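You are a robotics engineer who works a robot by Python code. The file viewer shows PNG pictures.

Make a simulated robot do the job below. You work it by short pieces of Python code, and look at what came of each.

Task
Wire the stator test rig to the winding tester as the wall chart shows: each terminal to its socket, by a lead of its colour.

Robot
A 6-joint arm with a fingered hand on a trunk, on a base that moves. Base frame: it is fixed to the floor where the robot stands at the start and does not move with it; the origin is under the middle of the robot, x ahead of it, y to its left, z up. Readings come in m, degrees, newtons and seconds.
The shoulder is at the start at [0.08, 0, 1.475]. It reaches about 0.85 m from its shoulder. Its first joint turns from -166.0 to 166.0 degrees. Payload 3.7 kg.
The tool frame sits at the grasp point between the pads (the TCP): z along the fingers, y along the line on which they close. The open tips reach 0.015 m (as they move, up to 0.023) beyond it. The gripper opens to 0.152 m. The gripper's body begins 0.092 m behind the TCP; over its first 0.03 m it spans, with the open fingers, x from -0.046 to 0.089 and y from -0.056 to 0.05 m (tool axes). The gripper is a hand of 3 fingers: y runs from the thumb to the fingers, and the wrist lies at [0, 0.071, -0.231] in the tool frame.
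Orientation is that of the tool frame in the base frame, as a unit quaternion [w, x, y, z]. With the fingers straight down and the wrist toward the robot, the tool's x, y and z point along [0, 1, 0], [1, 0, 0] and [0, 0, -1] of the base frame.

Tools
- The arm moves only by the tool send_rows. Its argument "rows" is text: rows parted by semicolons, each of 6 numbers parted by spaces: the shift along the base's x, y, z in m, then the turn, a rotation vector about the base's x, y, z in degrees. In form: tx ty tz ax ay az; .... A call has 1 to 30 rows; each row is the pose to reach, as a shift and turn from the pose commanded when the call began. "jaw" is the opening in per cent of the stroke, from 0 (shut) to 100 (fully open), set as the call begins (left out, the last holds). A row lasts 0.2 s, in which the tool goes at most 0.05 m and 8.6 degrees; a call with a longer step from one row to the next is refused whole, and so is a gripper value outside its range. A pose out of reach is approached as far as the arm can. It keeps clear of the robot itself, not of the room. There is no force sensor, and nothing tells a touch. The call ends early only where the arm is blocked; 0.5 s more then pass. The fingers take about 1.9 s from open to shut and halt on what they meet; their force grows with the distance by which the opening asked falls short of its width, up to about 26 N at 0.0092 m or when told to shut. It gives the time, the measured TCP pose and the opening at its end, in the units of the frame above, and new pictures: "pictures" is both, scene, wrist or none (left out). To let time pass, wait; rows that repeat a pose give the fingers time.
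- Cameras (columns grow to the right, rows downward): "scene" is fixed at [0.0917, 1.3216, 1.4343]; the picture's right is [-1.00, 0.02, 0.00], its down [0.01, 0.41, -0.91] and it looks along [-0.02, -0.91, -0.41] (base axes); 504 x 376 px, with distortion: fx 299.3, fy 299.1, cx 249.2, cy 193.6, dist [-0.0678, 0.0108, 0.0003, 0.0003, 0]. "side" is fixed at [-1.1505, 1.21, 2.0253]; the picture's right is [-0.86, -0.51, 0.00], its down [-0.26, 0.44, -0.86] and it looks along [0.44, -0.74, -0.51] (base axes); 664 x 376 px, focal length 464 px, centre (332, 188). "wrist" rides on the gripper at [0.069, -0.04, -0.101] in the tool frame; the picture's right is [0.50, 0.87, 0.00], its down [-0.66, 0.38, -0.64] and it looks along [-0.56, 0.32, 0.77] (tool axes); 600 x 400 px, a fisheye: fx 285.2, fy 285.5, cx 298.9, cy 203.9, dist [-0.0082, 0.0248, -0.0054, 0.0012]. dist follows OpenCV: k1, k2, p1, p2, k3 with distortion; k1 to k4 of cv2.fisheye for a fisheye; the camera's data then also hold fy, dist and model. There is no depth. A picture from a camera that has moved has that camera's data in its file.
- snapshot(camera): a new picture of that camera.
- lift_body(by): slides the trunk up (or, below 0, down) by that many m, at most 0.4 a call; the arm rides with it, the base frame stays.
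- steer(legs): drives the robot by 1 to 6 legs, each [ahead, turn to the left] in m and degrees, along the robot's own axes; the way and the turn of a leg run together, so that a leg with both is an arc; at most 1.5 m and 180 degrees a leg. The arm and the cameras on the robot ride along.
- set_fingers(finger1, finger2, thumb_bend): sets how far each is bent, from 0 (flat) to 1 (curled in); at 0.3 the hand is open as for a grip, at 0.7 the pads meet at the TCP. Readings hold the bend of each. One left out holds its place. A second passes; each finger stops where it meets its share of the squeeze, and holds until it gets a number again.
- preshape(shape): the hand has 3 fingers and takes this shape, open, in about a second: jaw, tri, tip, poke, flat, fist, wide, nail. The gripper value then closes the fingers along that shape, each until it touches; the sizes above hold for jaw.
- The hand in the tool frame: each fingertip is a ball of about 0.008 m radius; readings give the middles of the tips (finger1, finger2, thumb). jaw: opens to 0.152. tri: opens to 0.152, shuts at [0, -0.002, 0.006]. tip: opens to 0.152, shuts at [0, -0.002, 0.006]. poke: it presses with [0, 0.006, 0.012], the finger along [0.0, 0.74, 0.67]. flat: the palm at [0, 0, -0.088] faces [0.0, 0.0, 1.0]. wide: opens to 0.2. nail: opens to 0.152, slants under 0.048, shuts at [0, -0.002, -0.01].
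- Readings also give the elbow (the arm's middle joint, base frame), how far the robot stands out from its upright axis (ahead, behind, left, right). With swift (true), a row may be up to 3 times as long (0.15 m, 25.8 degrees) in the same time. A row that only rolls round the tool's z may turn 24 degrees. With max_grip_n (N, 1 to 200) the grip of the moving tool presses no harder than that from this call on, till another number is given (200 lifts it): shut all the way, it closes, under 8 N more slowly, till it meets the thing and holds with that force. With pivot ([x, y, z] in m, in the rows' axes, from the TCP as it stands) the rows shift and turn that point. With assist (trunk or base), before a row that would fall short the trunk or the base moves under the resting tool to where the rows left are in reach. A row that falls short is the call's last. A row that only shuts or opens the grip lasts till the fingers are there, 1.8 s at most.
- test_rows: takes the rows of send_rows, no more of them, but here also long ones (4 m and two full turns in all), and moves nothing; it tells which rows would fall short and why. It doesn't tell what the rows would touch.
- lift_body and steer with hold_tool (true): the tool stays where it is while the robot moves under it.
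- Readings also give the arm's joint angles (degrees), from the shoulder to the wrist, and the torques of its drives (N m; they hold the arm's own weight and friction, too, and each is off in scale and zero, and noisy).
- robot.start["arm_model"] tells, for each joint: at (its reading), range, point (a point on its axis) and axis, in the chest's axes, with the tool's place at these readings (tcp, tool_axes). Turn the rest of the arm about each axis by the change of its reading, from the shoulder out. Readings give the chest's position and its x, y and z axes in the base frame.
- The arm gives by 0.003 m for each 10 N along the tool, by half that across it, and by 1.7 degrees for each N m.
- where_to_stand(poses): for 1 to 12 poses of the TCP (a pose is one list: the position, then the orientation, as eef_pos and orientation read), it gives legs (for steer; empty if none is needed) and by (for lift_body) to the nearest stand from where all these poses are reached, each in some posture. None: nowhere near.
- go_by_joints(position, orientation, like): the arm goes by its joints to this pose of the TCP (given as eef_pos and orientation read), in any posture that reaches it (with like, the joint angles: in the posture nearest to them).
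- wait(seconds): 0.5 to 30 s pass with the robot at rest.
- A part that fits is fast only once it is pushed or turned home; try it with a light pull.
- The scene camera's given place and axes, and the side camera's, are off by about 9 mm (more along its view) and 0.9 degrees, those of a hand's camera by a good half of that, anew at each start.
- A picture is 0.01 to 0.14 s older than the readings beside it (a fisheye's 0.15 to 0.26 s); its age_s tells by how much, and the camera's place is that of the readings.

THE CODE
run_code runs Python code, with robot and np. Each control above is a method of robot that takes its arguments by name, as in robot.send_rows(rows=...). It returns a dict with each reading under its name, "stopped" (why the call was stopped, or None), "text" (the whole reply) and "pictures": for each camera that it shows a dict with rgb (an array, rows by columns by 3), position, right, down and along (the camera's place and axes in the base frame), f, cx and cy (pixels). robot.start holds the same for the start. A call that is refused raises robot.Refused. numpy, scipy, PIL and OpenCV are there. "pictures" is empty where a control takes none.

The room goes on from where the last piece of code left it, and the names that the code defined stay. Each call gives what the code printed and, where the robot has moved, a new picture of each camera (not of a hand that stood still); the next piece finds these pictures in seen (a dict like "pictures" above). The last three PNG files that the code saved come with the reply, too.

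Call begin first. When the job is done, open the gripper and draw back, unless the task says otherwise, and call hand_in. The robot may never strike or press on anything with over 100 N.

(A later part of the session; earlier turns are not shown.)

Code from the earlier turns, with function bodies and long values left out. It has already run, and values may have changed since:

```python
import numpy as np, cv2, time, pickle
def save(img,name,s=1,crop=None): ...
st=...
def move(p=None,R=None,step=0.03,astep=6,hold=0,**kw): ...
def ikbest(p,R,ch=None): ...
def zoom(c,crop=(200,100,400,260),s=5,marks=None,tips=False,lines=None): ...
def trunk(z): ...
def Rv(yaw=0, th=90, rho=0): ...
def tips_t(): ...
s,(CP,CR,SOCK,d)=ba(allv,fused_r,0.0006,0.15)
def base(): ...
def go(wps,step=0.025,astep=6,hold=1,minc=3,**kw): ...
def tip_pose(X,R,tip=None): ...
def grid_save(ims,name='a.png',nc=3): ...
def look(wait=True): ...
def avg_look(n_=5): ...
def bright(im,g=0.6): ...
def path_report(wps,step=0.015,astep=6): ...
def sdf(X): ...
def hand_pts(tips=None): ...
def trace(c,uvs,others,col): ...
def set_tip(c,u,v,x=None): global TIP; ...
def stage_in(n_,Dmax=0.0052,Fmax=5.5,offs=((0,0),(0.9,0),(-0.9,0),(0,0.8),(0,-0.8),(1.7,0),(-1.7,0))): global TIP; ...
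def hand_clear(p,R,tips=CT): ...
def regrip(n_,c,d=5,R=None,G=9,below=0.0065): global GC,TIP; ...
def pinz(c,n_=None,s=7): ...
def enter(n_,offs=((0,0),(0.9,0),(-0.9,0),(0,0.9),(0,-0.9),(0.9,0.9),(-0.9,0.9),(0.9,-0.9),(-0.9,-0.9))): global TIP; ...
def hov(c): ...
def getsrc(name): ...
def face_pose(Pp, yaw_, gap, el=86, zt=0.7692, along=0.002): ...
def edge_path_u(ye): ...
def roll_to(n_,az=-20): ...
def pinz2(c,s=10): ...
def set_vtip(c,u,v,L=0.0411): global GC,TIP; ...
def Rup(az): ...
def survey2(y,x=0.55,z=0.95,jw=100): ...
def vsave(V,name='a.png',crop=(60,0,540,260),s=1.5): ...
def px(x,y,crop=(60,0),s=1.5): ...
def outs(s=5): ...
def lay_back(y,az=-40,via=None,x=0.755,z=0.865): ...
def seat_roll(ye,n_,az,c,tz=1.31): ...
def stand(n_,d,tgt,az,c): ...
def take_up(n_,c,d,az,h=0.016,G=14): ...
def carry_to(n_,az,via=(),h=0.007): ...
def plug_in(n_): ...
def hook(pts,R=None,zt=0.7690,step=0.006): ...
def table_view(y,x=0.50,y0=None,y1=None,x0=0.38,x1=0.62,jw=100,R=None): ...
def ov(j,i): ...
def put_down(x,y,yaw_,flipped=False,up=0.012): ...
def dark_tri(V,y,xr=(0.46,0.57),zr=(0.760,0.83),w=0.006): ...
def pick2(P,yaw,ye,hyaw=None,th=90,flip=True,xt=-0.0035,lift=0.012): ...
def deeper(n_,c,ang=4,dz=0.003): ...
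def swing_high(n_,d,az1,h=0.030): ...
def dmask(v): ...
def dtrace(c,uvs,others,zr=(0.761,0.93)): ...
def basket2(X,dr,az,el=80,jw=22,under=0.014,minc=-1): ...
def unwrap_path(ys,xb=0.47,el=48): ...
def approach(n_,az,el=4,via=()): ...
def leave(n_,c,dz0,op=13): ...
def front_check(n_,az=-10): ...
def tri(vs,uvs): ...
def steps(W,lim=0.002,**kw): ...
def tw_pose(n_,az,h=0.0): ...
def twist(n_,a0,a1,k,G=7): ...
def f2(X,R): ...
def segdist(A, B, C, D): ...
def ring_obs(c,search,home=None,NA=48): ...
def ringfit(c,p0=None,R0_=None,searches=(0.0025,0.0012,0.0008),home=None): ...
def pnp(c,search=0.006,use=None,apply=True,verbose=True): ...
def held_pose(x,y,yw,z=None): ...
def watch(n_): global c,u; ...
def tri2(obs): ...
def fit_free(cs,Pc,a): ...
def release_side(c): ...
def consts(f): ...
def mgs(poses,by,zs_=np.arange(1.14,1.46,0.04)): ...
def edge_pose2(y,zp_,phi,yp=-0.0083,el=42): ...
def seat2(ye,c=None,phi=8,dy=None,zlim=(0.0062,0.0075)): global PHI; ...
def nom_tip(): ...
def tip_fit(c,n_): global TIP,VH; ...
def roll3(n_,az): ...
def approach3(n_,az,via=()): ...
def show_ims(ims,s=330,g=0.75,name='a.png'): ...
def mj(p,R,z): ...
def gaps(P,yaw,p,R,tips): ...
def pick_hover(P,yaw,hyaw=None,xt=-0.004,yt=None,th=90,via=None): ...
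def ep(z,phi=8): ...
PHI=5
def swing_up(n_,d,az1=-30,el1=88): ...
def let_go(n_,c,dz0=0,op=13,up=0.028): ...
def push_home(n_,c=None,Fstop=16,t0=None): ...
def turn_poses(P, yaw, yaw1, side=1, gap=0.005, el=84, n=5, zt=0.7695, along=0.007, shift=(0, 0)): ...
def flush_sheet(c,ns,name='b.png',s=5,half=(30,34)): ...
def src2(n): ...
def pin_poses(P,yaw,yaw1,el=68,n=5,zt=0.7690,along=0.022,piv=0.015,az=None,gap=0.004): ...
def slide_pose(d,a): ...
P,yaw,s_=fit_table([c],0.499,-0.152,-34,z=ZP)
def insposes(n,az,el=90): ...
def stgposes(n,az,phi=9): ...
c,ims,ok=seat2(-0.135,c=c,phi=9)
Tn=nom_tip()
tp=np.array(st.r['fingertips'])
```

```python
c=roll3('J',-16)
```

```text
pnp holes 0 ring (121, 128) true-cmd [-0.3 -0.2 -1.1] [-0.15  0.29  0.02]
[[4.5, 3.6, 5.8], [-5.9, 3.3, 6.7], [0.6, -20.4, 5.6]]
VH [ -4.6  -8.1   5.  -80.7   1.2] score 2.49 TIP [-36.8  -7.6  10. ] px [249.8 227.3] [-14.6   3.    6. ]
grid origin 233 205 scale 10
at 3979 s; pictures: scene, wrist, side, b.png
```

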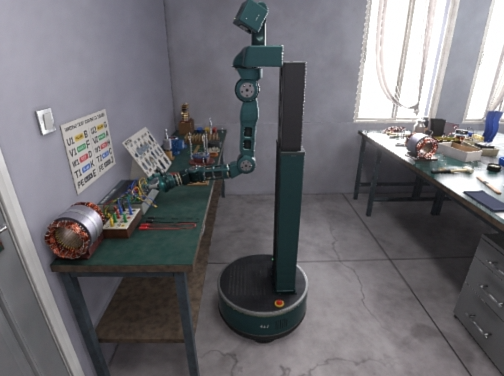

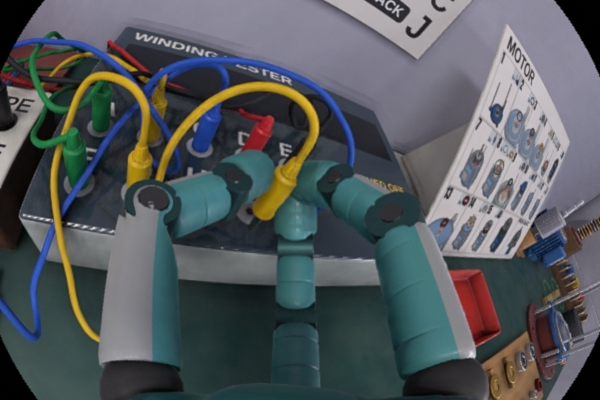

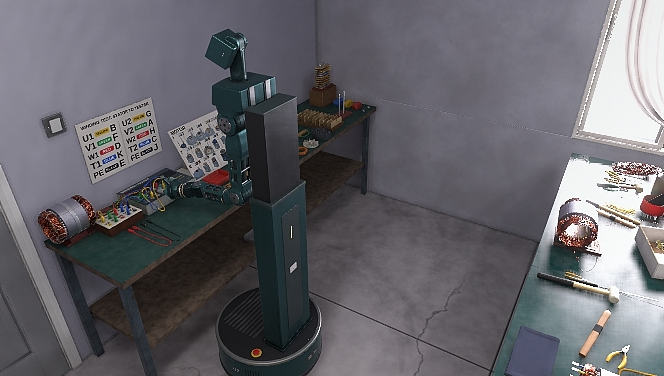

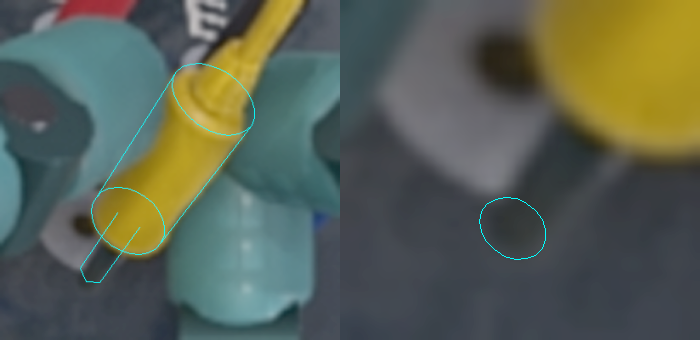

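```python
set_tip(c,250.6,227.0,-0.0368)
c,ims,d=stage_in('J',Dmax=0.0068,Fmax=4.5)
grid_save([bright(i,0.7) for i in ims],nc=3)
```

```text
TIP [-36.8  -7.1  10.5]
servo 4 [ 0.4 -0.   1.2]
dn [-0.6 -0.  -0. ] dev [-0.4 -0.5 -0.8] F [ 0.2 -0.7 -0.1] 
dn [-0.5 -0.1 -2. ] dev [-0.4 -0.4 -1. ] F [ 1.6 -0.3 -0.1] 
dn [ 0.  -0.1 -3.4] dev [ 0.2 -0.4 -0.6] F [ 0.2 -0.6  0.9] 
dn [ 0.1 -0.1 -4.9] dev [ 0.2 -0.5 -0.3] F [ 0.5 -0.4  2.5] 
dn [-0.1 -0.1 -6.2] dev [-0.1 -0.5  0.1] F [ 1.2 -0.7  4.1] 
dn [-0.4 -0.1 -8.6] dev [-0.3 -0.5 -0.5] F [ 1.  -1.   3.3] 
STAGED (0, 0) depth 8.6 [[4.5, 3.6, 5.8], [-5.9, 3.3, 6.7], [0.6, -20.4, 5.6]]
at 3992 s; pictures: scene, wrist, side, a.png
```

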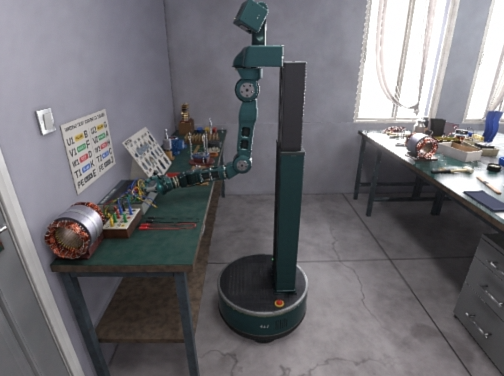

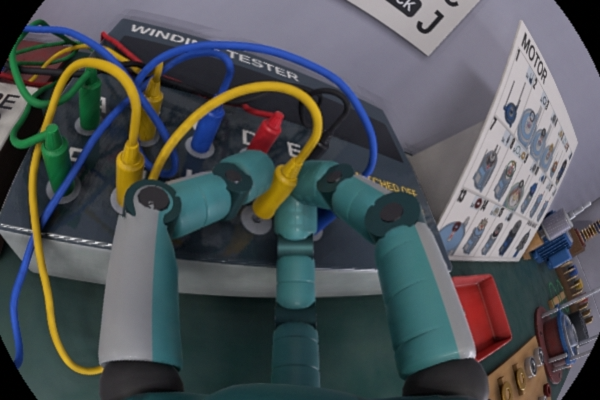

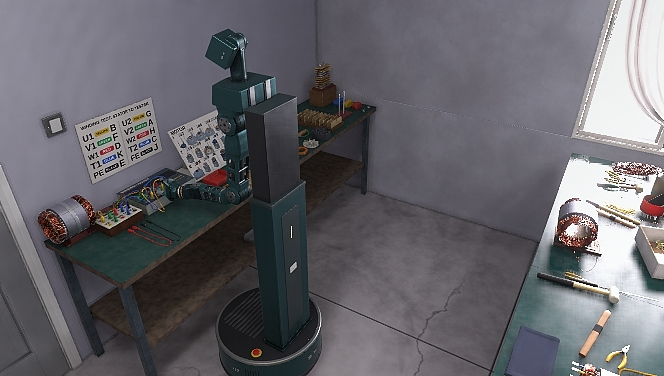

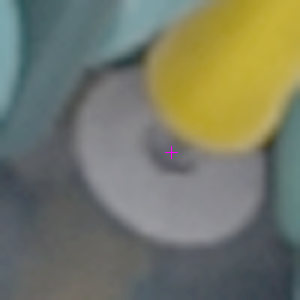

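```python
c,u=stand('J',d,'J',-30,c)
```

```text
trunk 1.33 margin 26 (now 1.31: 23)
standing [9.  0.2 3.7] score 3.27
pnp holes 0 ring (248, 266) true-cmd [-0.2 -0.3 -0.2] [-0.08  0.32  0.04]
at 4007 s; pictures: scene, wrist, side, a.png
```

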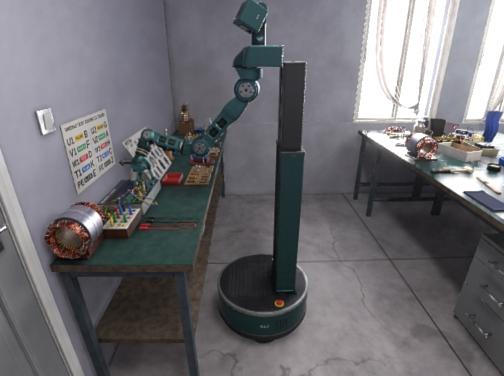

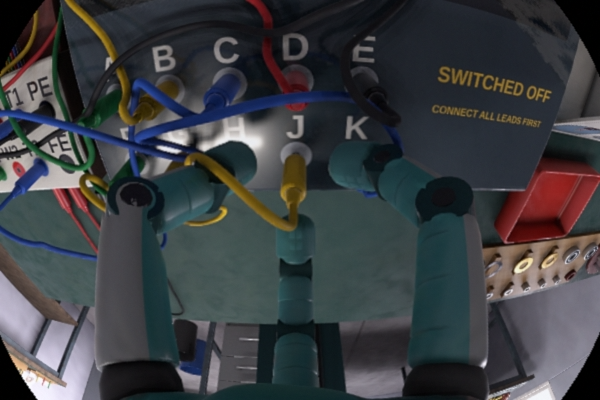

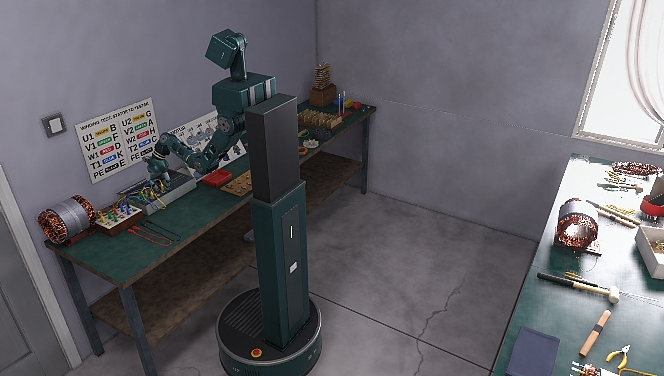

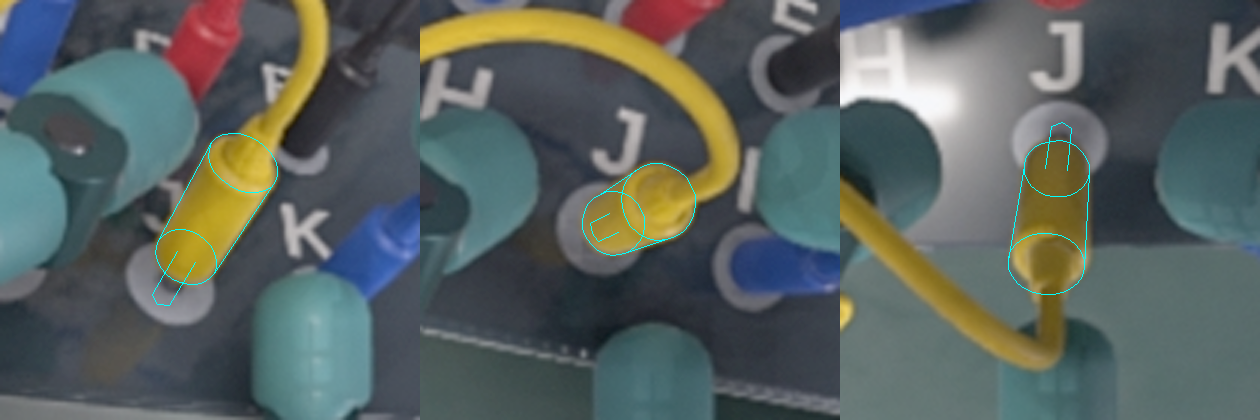

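```python
c=take_up('J',c,u[0],-30,h=0.020)
print(src2('pinz2'),src2('set_vtip'))
```

```text
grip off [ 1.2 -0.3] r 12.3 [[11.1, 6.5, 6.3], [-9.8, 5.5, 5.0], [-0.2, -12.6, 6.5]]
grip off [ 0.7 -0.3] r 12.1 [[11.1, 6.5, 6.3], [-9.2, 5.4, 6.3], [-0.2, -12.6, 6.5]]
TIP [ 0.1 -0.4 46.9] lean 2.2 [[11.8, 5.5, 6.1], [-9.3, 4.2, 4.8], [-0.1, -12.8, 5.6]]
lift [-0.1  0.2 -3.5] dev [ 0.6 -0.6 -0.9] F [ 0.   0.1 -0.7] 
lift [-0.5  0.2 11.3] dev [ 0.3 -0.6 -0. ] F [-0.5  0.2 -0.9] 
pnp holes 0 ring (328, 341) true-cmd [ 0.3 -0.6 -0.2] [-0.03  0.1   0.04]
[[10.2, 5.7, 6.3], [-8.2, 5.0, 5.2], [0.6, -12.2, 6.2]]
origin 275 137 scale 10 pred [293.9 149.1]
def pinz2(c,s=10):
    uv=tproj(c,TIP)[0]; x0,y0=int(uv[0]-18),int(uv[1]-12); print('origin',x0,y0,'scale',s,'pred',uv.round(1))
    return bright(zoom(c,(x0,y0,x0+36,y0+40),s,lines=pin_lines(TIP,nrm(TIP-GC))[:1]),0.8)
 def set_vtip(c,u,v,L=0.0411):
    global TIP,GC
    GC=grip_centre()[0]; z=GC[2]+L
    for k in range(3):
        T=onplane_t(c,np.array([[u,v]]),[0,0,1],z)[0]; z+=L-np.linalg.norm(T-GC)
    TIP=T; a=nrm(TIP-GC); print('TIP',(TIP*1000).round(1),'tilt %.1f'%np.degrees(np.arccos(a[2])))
at 4019 s; pictures: scene, wrist, side, b.png
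```

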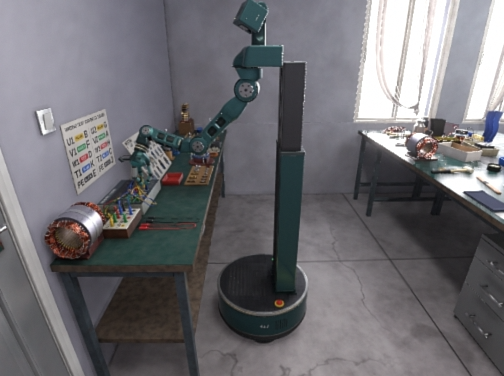

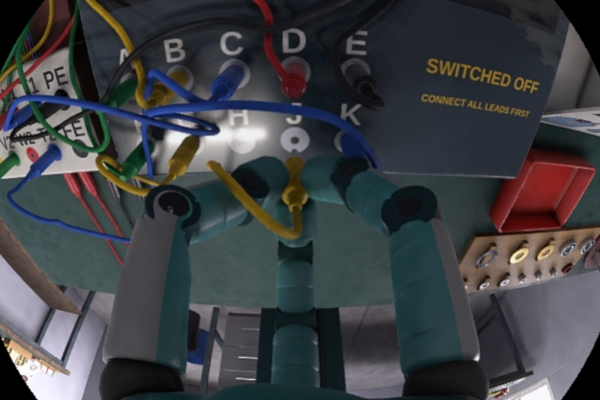

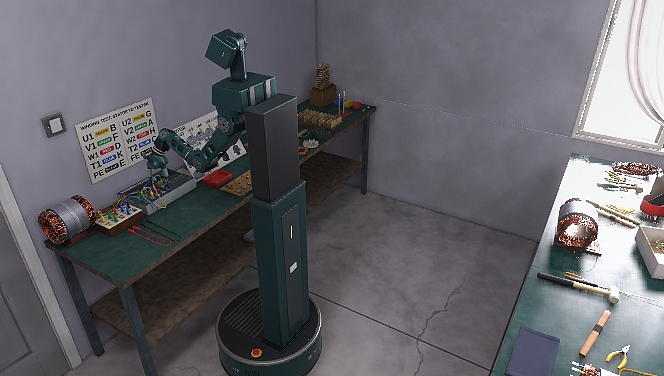

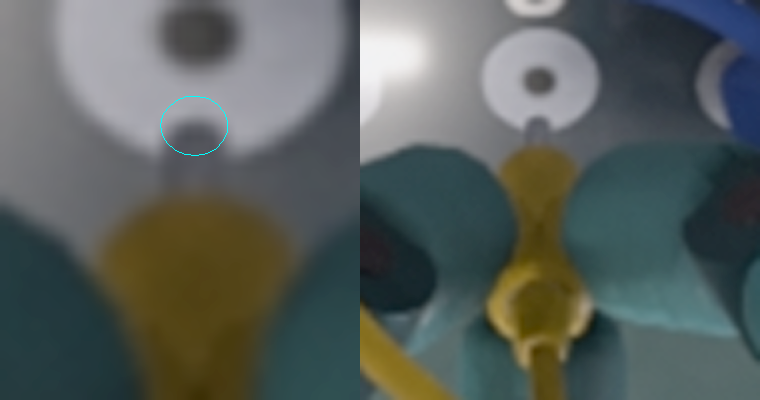

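```python
set_vtip(c,294.0,151.0,0.0409)
tp=np.array(c['tips'])
def hand_clear_all(p,R,tips,k=3):
    P_,r,nm=hand_pts(tips); D=sdf(p+P_@R.T)-r[:,None]; ob=['box','tester','table','wall','plate','stand','poster','stator','plug']
    return [(ob[j],round(float(D[:,j].min())*1000,1),nm[int(D[:,j].argmin())]) for j in np.argsort(D.min(0))[:k]]
for az in (-50,-45,-40,-35,-30,-25,-20):
    R=Rup(az); p=tip_pose(SOCK['U2']+[0,0,-0.0186],R)
    print(az,hand_clear_all(p,R,tp),mgs([(p-[0,0,0.012],R),(p+[0,0,0.05],R)],base()[1]))
print(src2('sdf'))
```

```text
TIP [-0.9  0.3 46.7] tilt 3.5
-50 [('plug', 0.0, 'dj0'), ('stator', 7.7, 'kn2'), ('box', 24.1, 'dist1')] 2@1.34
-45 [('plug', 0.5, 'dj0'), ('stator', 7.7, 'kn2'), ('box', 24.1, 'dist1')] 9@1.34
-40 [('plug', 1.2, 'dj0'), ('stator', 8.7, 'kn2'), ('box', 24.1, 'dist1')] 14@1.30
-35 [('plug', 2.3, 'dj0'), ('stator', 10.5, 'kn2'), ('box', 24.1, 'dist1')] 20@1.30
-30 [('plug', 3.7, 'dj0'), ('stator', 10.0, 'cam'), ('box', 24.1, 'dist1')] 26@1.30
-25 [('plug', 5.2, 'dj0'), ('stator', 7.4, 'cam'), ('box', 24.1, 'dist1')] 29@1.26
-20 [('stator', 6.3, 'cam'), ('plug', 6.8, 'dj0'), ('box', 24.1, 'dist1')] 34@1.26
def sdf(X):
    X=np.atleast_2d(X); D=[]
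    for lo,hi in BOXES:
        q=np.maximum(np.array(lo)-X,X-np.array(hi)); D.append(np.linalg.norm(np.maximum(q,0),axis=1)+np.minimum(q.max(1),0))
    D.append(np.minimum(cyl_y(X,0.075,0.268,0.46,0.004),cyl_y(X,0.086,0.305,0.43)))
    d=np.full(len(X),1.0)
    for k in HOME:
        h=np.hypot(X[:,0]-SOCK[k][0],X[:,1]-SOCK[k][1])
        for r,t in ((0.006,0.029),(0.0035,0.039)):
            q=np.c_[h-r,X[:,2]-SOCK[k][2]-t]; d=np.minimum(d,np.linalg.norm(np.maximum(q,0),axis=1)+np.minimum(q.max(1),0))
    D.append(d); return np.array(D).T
at 4019 s; pictures: none, as the robot has not moved
```

```python
Rt=Rv(-28,76)
W=[(tip_pose([0.590,-0.054,0.865],Rv(-30,86)),Rv(-30,86))]+[(tip_pose(np.array(v),Rt),Rt) for v in ([0.555,-0.04,0.895],[0.545,0.03,0.905],[0.545,0.10,0.905],[0.548,0.17,0.90])]
path_report(W)
ok=steps(W[:2],step=0.012,astep=5,minc=0)
trunk(1.29)
ok=ok and steps(W[2:],step=0.012,astep=5,minc=0); print(ok,tips_t())
```

```text
margins [23, 18, 15, 16, 17, 20, 23, 27] jump 6 (30.3, 'dist0', 'plug')
[ 0.588 -0.053  0.912] [-0.7  1.2 -0.1]
[ 0.546 -0.035  0.941] [-0.9 -1.2 -0.7]
[0.536 0.035 0.951] [1.1 0.9 0.2]
[0.536 0.105 0.951] [-0.3  2.4  0.6]
[0.539 0.175 0.946] [-0.4  2.9  0.2]
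True [[10.2, 5.7, 6.3], [-8.2, 5.0, 5.2], [0.6, -12.2, 6.2]]
at 4028 s; pictures: scene, wrist, side
```

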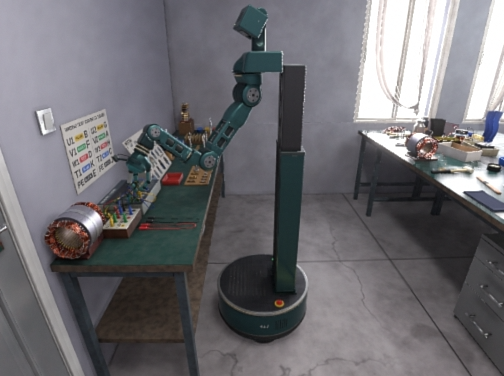

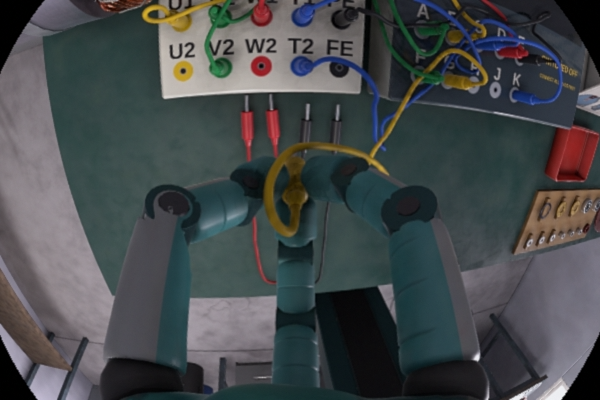

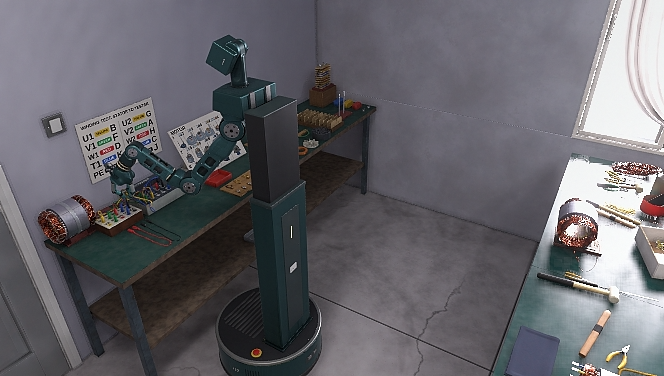

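```python
c=avg_look(3); save(bright(zoom(c,(220,20,520,250),3),0.7),'a.png')
```

```text
at 4029 s; pictures: scene, wrist, side, a.png
```

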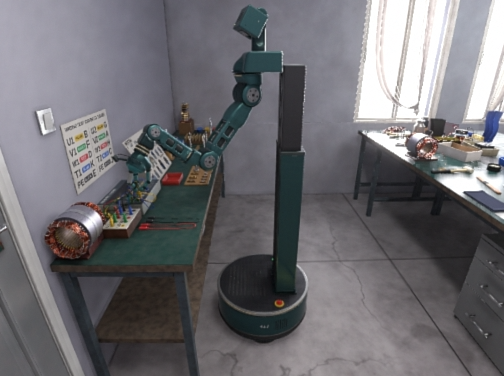

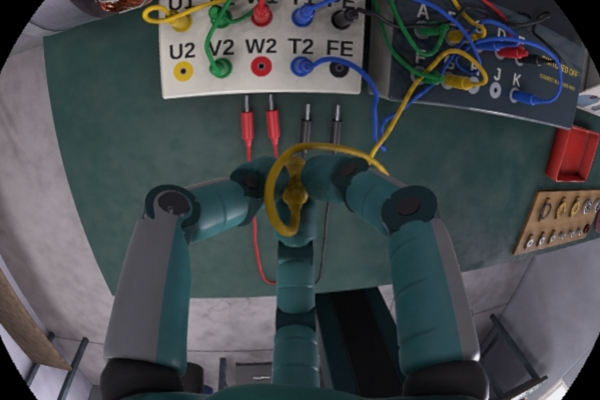

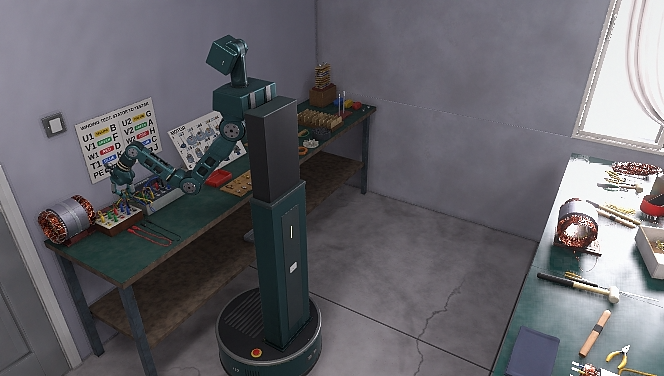

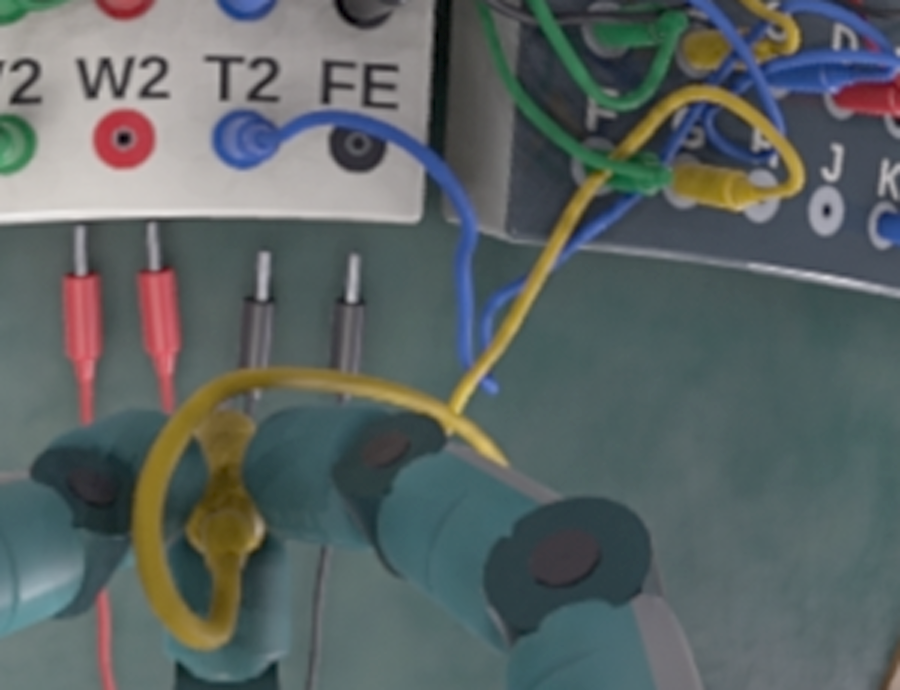

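```python
R=Rup(-28)
W=[(tip_pose([0.555,0.22,0.885],Rt),Rt),(tip_pose([0.565,0.255,0.865],Rv(-28,82)),Rv(-28,82)),(tip_pose([0.585,0.258,0.835],R),R)]
path_report(W); ok=steps(W,step=0.012,astep=5,minc=0); print(ok,tips_t())
c=avg_look(3); pnp(c); save(bright(zoom(c,(220,40,540,250),3),0.7),'a.png')
```

```text
margins [25, 24, 22, 27] jump 5 (32.2, 'dist0', 'plug')
[0.546 0.225 0.931] [ 0.2  1.7 -0.6]
[0.56  0.258 0.911] [ 1.6  0.3 -0.5]
[0.583 0.258 0.882] [1.1 0.4 0.1]
True [[10.2, 5.7, 6.3], [-8.2, 5.0, 5.2], [0.6, -12.2, 6.2]]
pnp holes 3 ring (354, 369) true-cmd [ 1.5 -0.1  0.4] [-0.02 -0.17  0.29]
at 4033 s; pictures: scene, wrist, side, a.png
```

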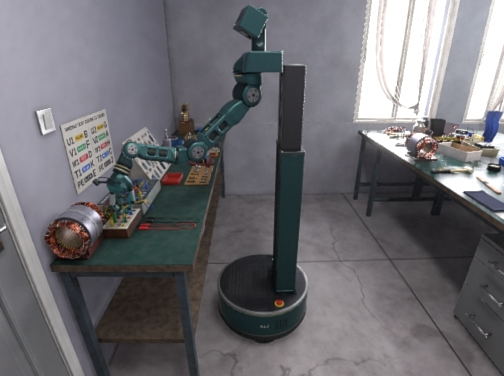

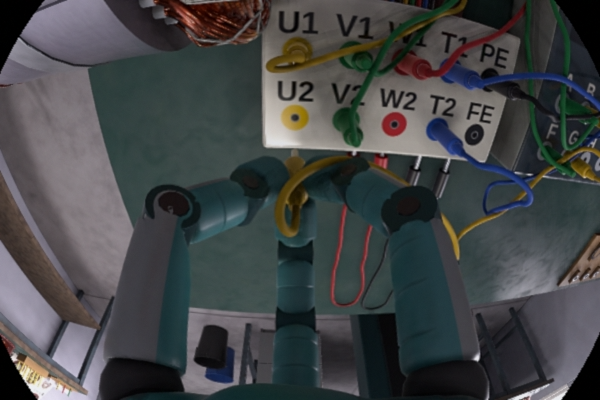

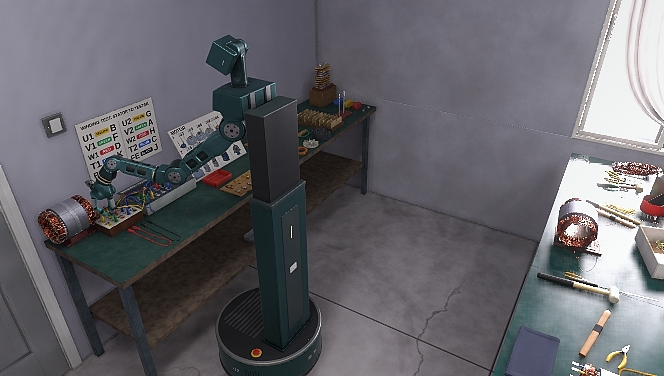

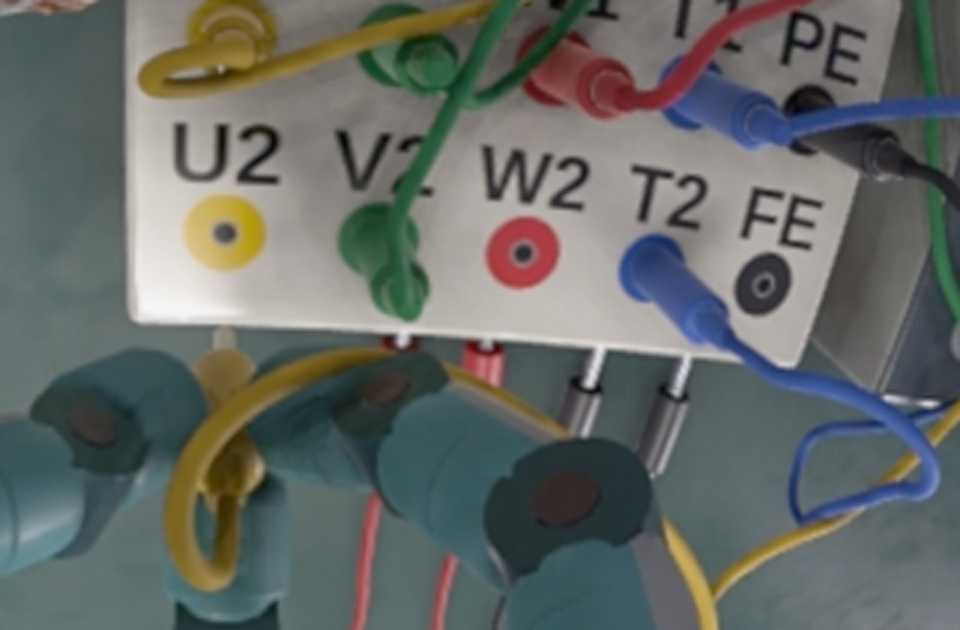

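```python
c=carry_to('U2',-28)
print(hand_clear_all(tip_pose(SOCK['U2']+[0,0,-0.0186],st.R),st.R,np.array(c['tips'])), mgs([(tip_pose(SOCK['U2']+[0,0,-0.03],st.R),st.R)],base()[1]), ikbest(tip_pose(SOCK['U2']+[0,0,-0.03],st.R),st.R)[1])
```

```text
margins [28] jump 5 (17.1, 'dist0', 'plug')
pnp holes 2 ring (330, 342) true-cmd [1.4 0.4 0.1] [-0.03  0.01  0.29]
[1.3 0.4 7.1] [[10.2, 5.7, 6.3], [-8.2, 5.0, 5.2], [0.6, -12.2, 6.2]]
origin 276 139 scale 10 pred [294. 151.]
[('plug', 4.2, 'dj0'), ('stator', 8.8, 'cam'), ('box', 24.1, 'dist1')] 30@1.26 33.744537719835876
at 4034 s; pictures: scene, wrist, side, b.png
```

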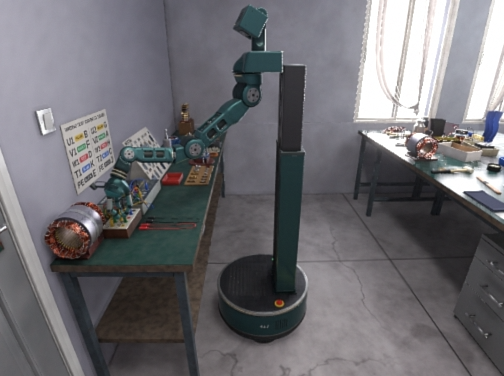

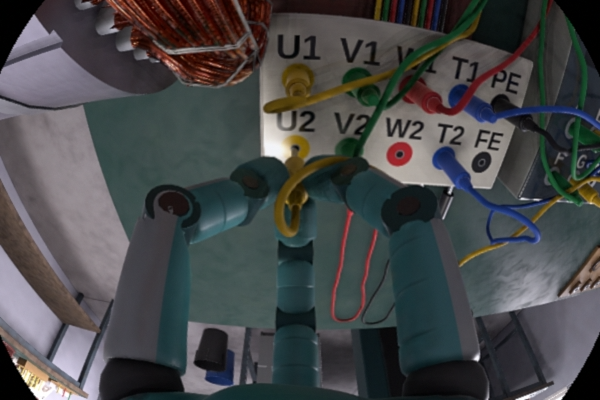

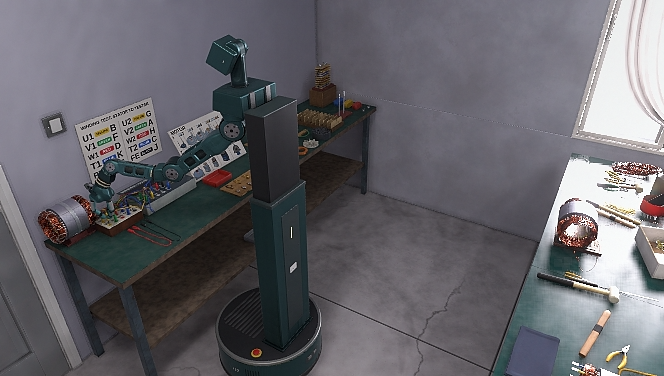

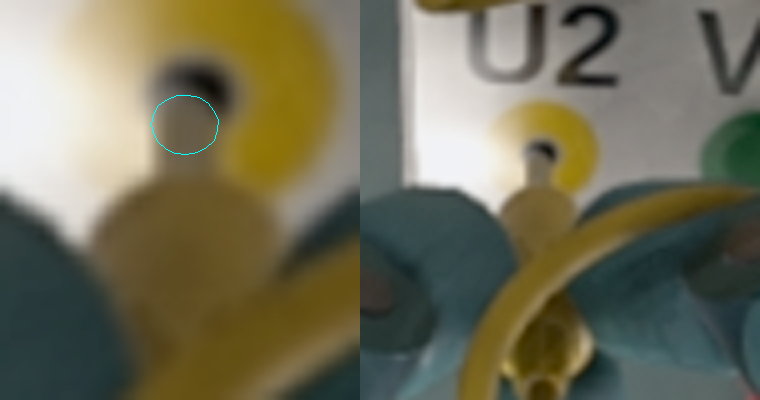

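```python
c,dz0=plug_in('U2')
```

```text
servo 1 [-0.  -0.2  1.9]
(0, 0) 0.1:0N 2.3:0N 4.1:-0N
start [ 0.1  0.2 -4.2] dev [ 1.4  0.4 -0.1] F [ 0.  -0.5  0.4] 
4.2:0N 6.6:3N 10.4:3N 12.4:4N 13.2:6N 14.2:10N 14.8:12N 15.7:13N 19.7:12N 20.0:15N 20.2:18N 
 (0.3,-0.1) (0.3,-0.5) (0.2,-0.1) (0.5,0.3) (0.8,0.4) (0.8,0.4) (0.9,0.6) (0.9,0.7) (1.0,0.9) (1.2,1.0) [[9.8, 6.2, 5.6], [-8.2, 3.2, 3.8], [0.2, -11.9, 4.9]]
at 4054 s; pictures: scene, wrist, side, a.png
```

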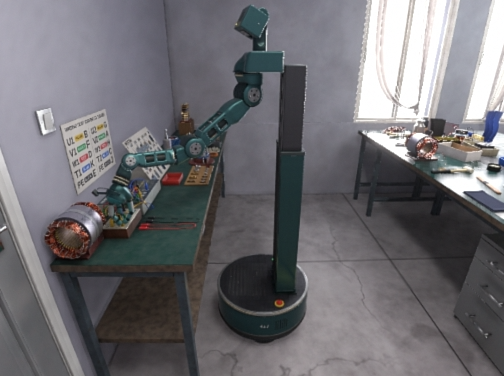

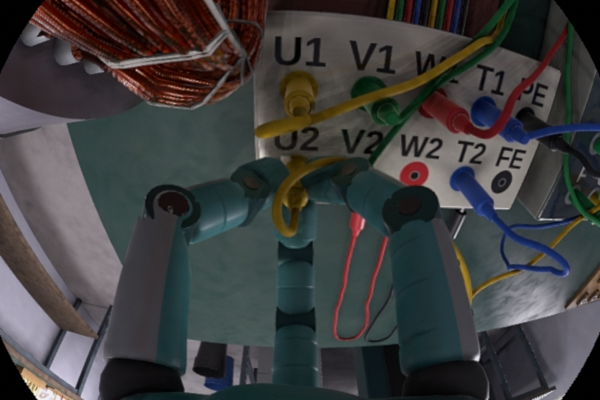

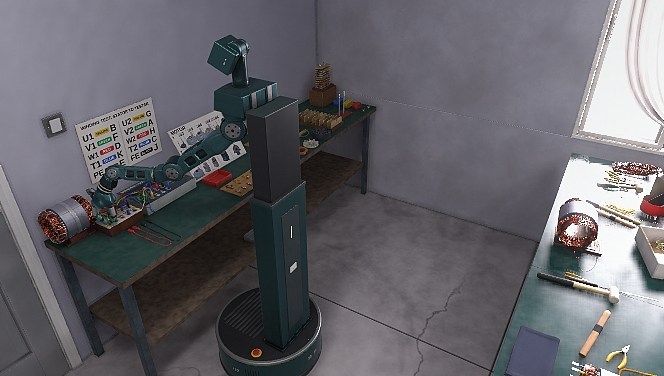

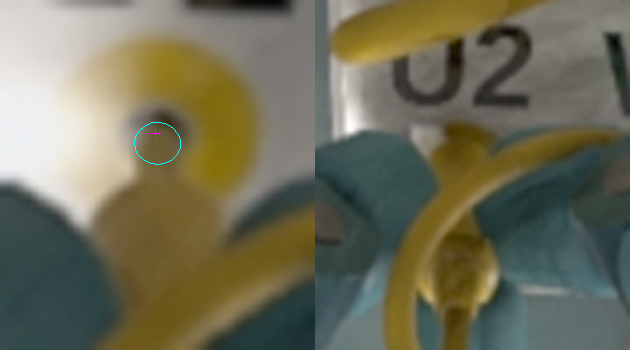

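```python
let_go('U2',c,dz0,op=11,up=0.024); c=look(); ims=[bright(zoom(c,(180,80,480,300),1.5),0.7)]
move(st.p+[-0.004,0,0.016],step=0.008,hold=1); c=look(); ims.append(bright(zoom(c,(180,80,480,300),1.5),0.7)); grid_save(ims,nc=2)
```

```text
at 4059 s; pictures: scene, wrist, side, a.png
```

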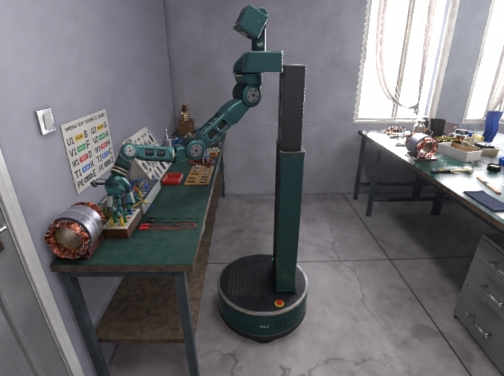

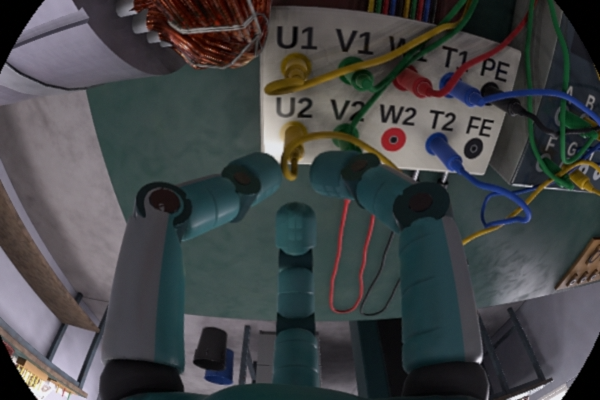

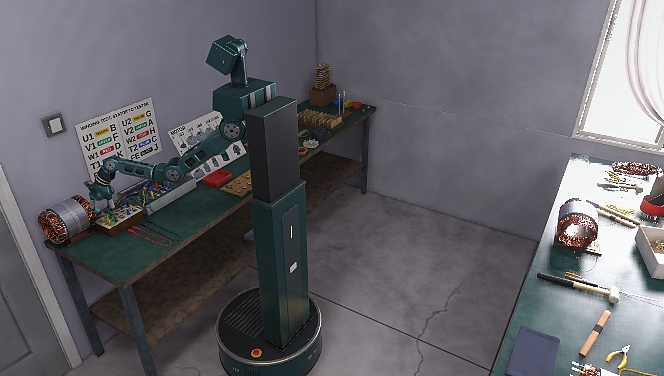

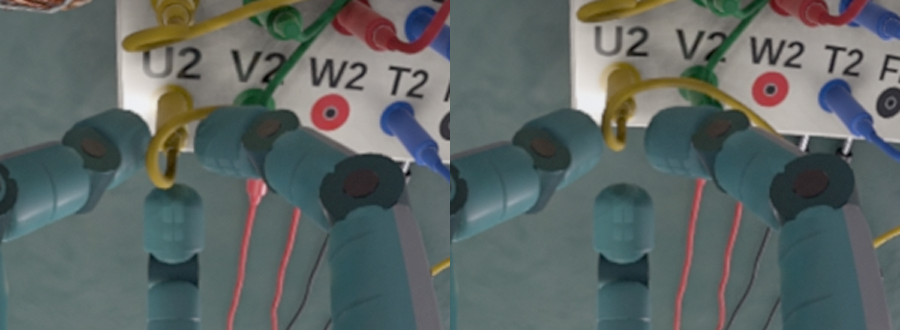

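```python
move(st.p+[-0.01,0,0.025],step=0.008,hold=1)
print(src2('front_check'),src2('survey2'),src2('trace'),src2('vsave'),src2('basket2'))
front_check('U2')
```

```text
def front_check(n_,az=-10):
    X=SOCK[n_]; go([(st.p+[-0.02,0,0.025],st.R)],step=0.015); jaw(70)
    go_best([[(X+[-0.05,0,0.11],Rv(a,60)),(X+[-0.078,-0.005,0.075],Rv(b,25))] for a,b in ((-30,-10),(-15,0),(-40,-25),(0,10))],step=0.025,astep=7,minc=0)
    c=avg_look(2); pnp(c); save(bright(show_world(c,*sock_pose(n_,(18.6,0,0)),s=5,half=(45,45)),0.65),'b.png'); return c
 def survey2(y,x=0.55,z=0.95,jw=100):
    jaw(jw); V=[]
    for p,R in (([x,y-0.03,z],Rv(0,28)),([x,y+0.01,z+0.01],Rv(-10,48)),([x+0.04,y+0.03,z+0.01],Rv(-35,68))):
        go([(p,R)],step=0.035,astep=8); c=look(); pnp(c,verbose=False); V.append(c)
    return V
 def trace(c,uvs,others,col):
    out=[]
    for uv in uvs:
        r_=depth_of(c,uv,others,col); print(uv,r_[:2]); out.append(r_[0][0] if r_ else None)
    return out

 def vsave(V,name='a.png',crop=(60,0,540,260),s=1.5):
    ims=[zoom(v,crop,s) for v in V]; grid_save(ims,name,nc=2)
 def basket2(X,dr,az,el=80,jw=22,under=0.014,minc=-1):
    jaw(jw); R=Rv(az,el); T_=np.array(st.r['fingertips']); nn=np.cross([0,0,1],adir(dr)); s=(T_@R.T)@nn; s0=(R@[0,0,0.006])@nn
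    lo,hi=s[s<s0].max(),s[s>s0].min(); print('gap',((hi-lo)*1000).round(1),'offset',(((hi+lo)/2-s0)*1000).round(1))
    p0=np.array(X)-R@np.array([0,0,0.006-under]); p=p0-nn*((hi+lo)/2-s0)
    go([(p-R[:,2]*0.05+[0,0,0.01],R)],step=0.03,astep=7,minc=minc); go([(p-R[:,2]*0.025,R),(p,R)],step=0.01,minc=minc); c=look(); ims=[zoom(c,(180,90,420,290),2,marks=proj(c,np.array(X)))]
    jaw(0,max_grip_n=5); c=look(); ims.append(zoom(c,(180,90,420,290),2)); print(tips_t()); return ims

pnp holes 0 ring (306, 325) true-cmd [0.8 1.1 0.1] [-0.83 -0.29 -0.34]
at 4066 s; pictures: scene, wrist, side, b.png
```

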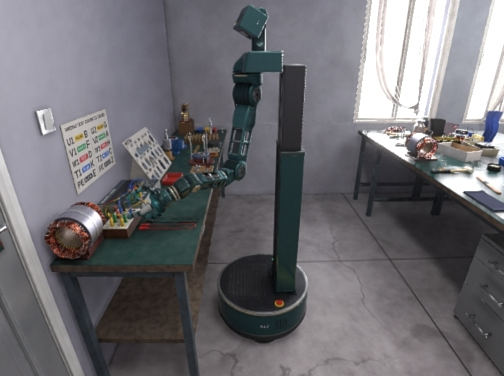

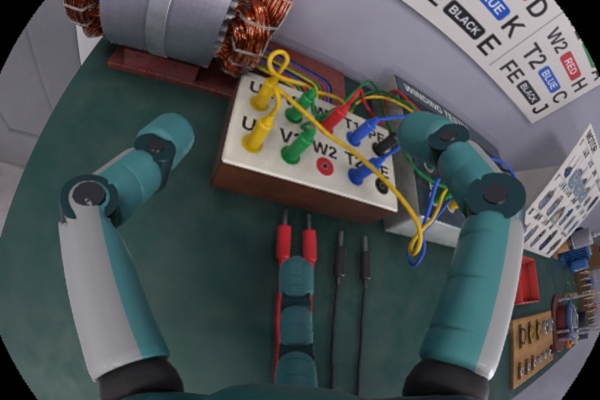

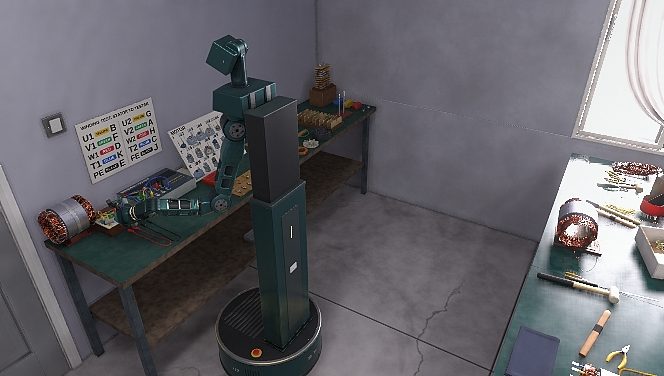

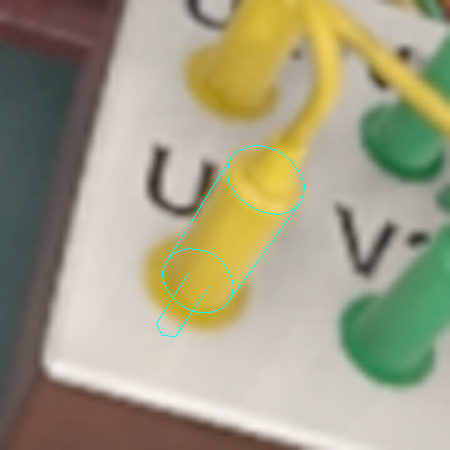

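```python
go([([0.50,0.20,0.93],Rv(0,30))],step=0.03)
V=survey2(0.16,x=0.52,z=0.95); vsave(V)
```

```text
at 4073 s; pictures: scene, wrist, side, a.png
```

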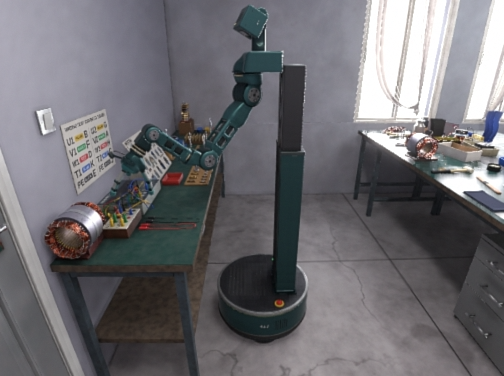

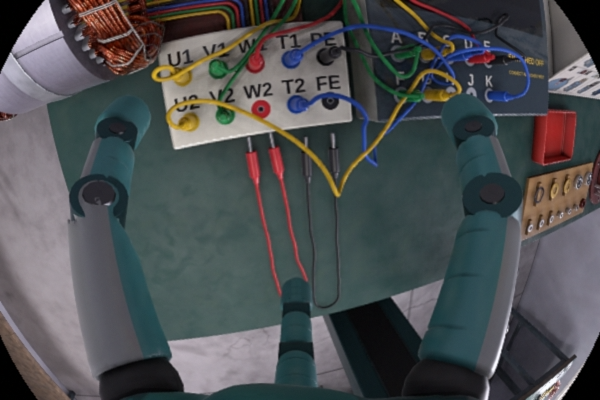

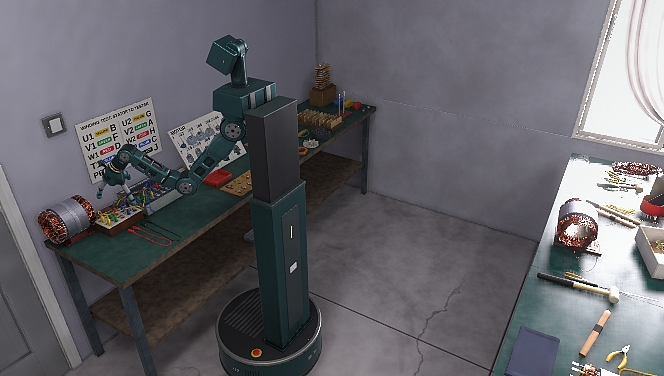

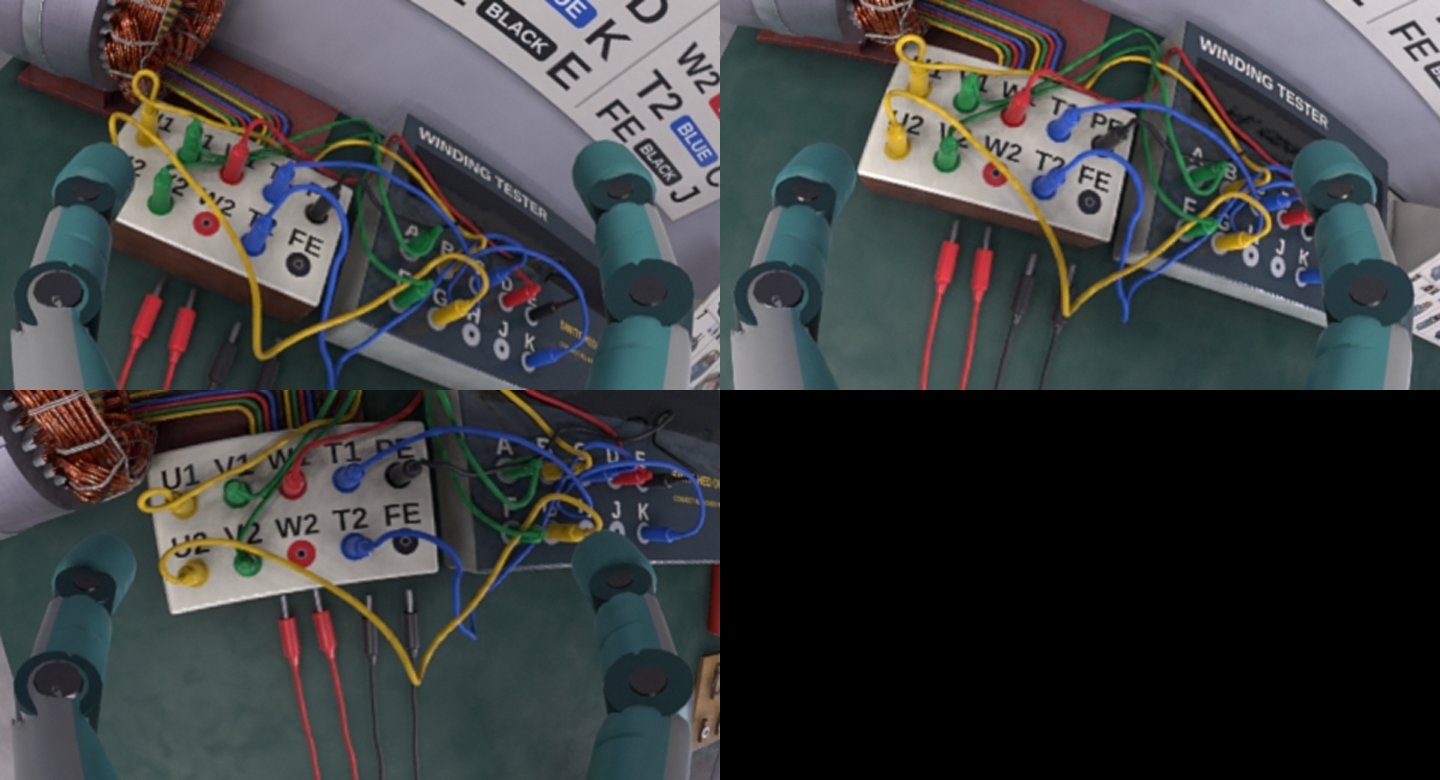

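```python
def px(u,v,k): 
    u0=u-(720 if k==1 else 0); v0=v-(390 if k==2 else 0); return (60+u0/1.5-0.17,v0/1.5-0.17)
print(tri(V,[px(262,357,0),px(1067,315,1),px(417,683,2)]))
print('blue',tri(V[1:],[px(1126,321,1),px(475,636,2)]))
o=trace(V[2],[px(*q,2) for q in [(200,541),(260,552),(300,570),(340,595),(380,630),(400,658),(440,645),(480,603),(515,545),(555,497)]],V[:2],'yellow')
```

```text
(array([0.5177, 0.1354, 0.8554]), [[-2.2, -0.4], [0.3, 0.3], [1.5, -0.6]])
blue (array([0.5242, 0.0715, 0.8012]), [[-0.3, -0.1], [0.3, 0.0]])
(193.16333333333336, 100.49666666666667) [([0.6168, 0.245, 0.8504], 0.3), ([0.615, 0.2366, 0.9007], 0.21)]
(233.16333333333336, 107.83) [([0.6048, 0.2143, 0.8467], 0.27)]
(259.83, 119.83) [([0.5918, 0.1946, 0.8519], 0.28)]
(286.4966666666666, 136.49666666666667) [([0.5761, 0.1762, 0.8604], 0.25)]
(313.16333333333336, 159.83) [([0.5561, 0.1589, 0.8694], 0.28)]
(326.49666666666667, 178.49666666666667) [([0.5416, 0.1517, 0.8774], 0.29)]
(353.1633333333333, 169.83) [([0.5371, 0.1193, 0.8514], 0.25)]
(379.83, 141.83) [([0.5602, 0.0935, 0.8555], 0.21)]
(403.1633333333333, 103.16333333333333) [([0.5929, 0.0637, 0.8496], 0.25)]
(429.83, 71.16333333333333) [([0.6223, 0.0413, 0.8641], 0.26)]
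at 4073 s; pictures: none, as the robot has not moved
```

```python
o=trace(V[1],[px(*q,1) for q in [(1020,187),(1040,230),(1055,270)]],[V[0],V[2]],'yellow')
ims=basket2([0.548,0.155,0.866],37,-30,el=75,jw=24,under=0.020)
grid_save([bright(i,0.7) for i in ims],nc=2)
```

```text
(259.83, 124.49666666666667) [([0.58, 0.1795, 0.8587], 0.27)]
(273.16333333333336, 153.16333333333336) [([0.561, 0.1614, 0.8527], 0.08), ([0.5617, 0.1606, 0.8493], 0.08)]
(283.16333333333336, 179.83) [([0.5427, 0.144, 0.8401], 0.21)]
gap 34.0 offset -7.1
[[8.4, 3.8, 7.9], [-7.4, 4.5, 8.0], [0.4, -9.7, 8.1]]
at 4082 s; pictures: scene, wrist, side, a.png
```

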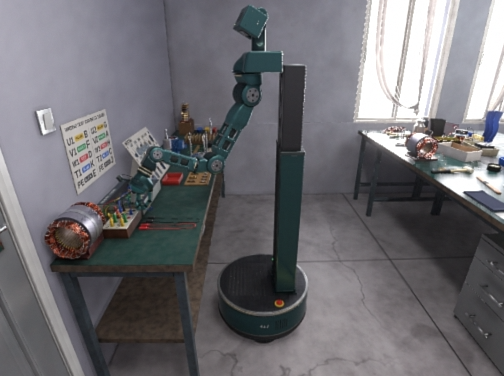

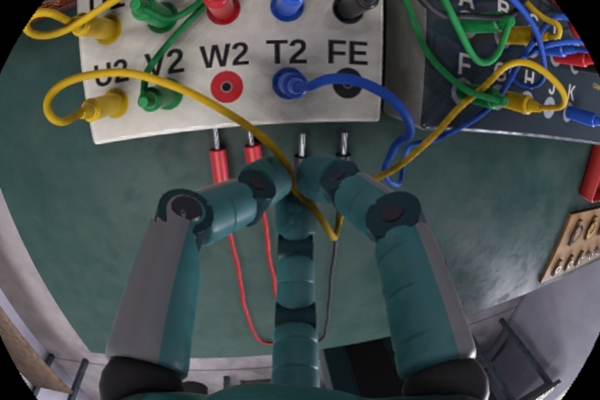

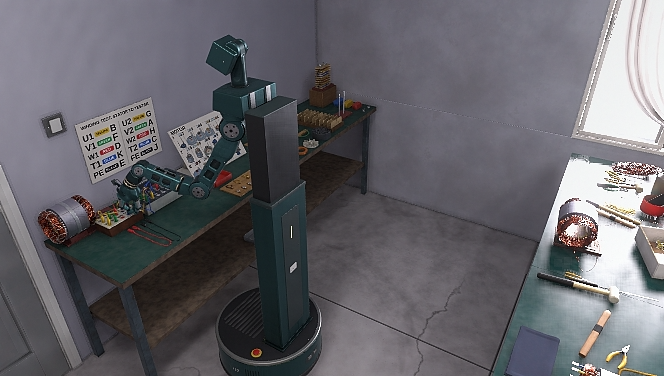

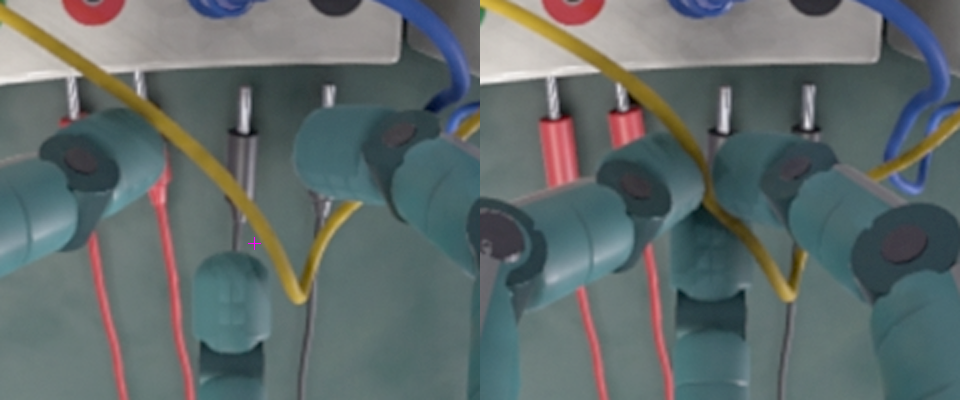

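```python
R=Rv(-30,72)
ok=steps([([0.555,0.145,0.89],R),([0.575,0.14,0.925],R),([0.61,0.14,0.935],R)],step=0.012,minc=0); c=look(); ims=[bright(c['rgb'],0.8)]; print(ok,tips_t())
```

```text
[0.555 0.145 0.89 ] [ 1.4 -0.7 -0.6]
[0.575 0.14  0.925] [ 1.  -0.2  0. ]
[0.61  0.14  0.935] [-0.7  1.   0.6]
True [[6.3, 4.1, 6.8], [-5.6, 2.5, 6.6], [-0.2, -7.2, 5.7]]
at 4087 s; pictures: scene, wrist, side
```

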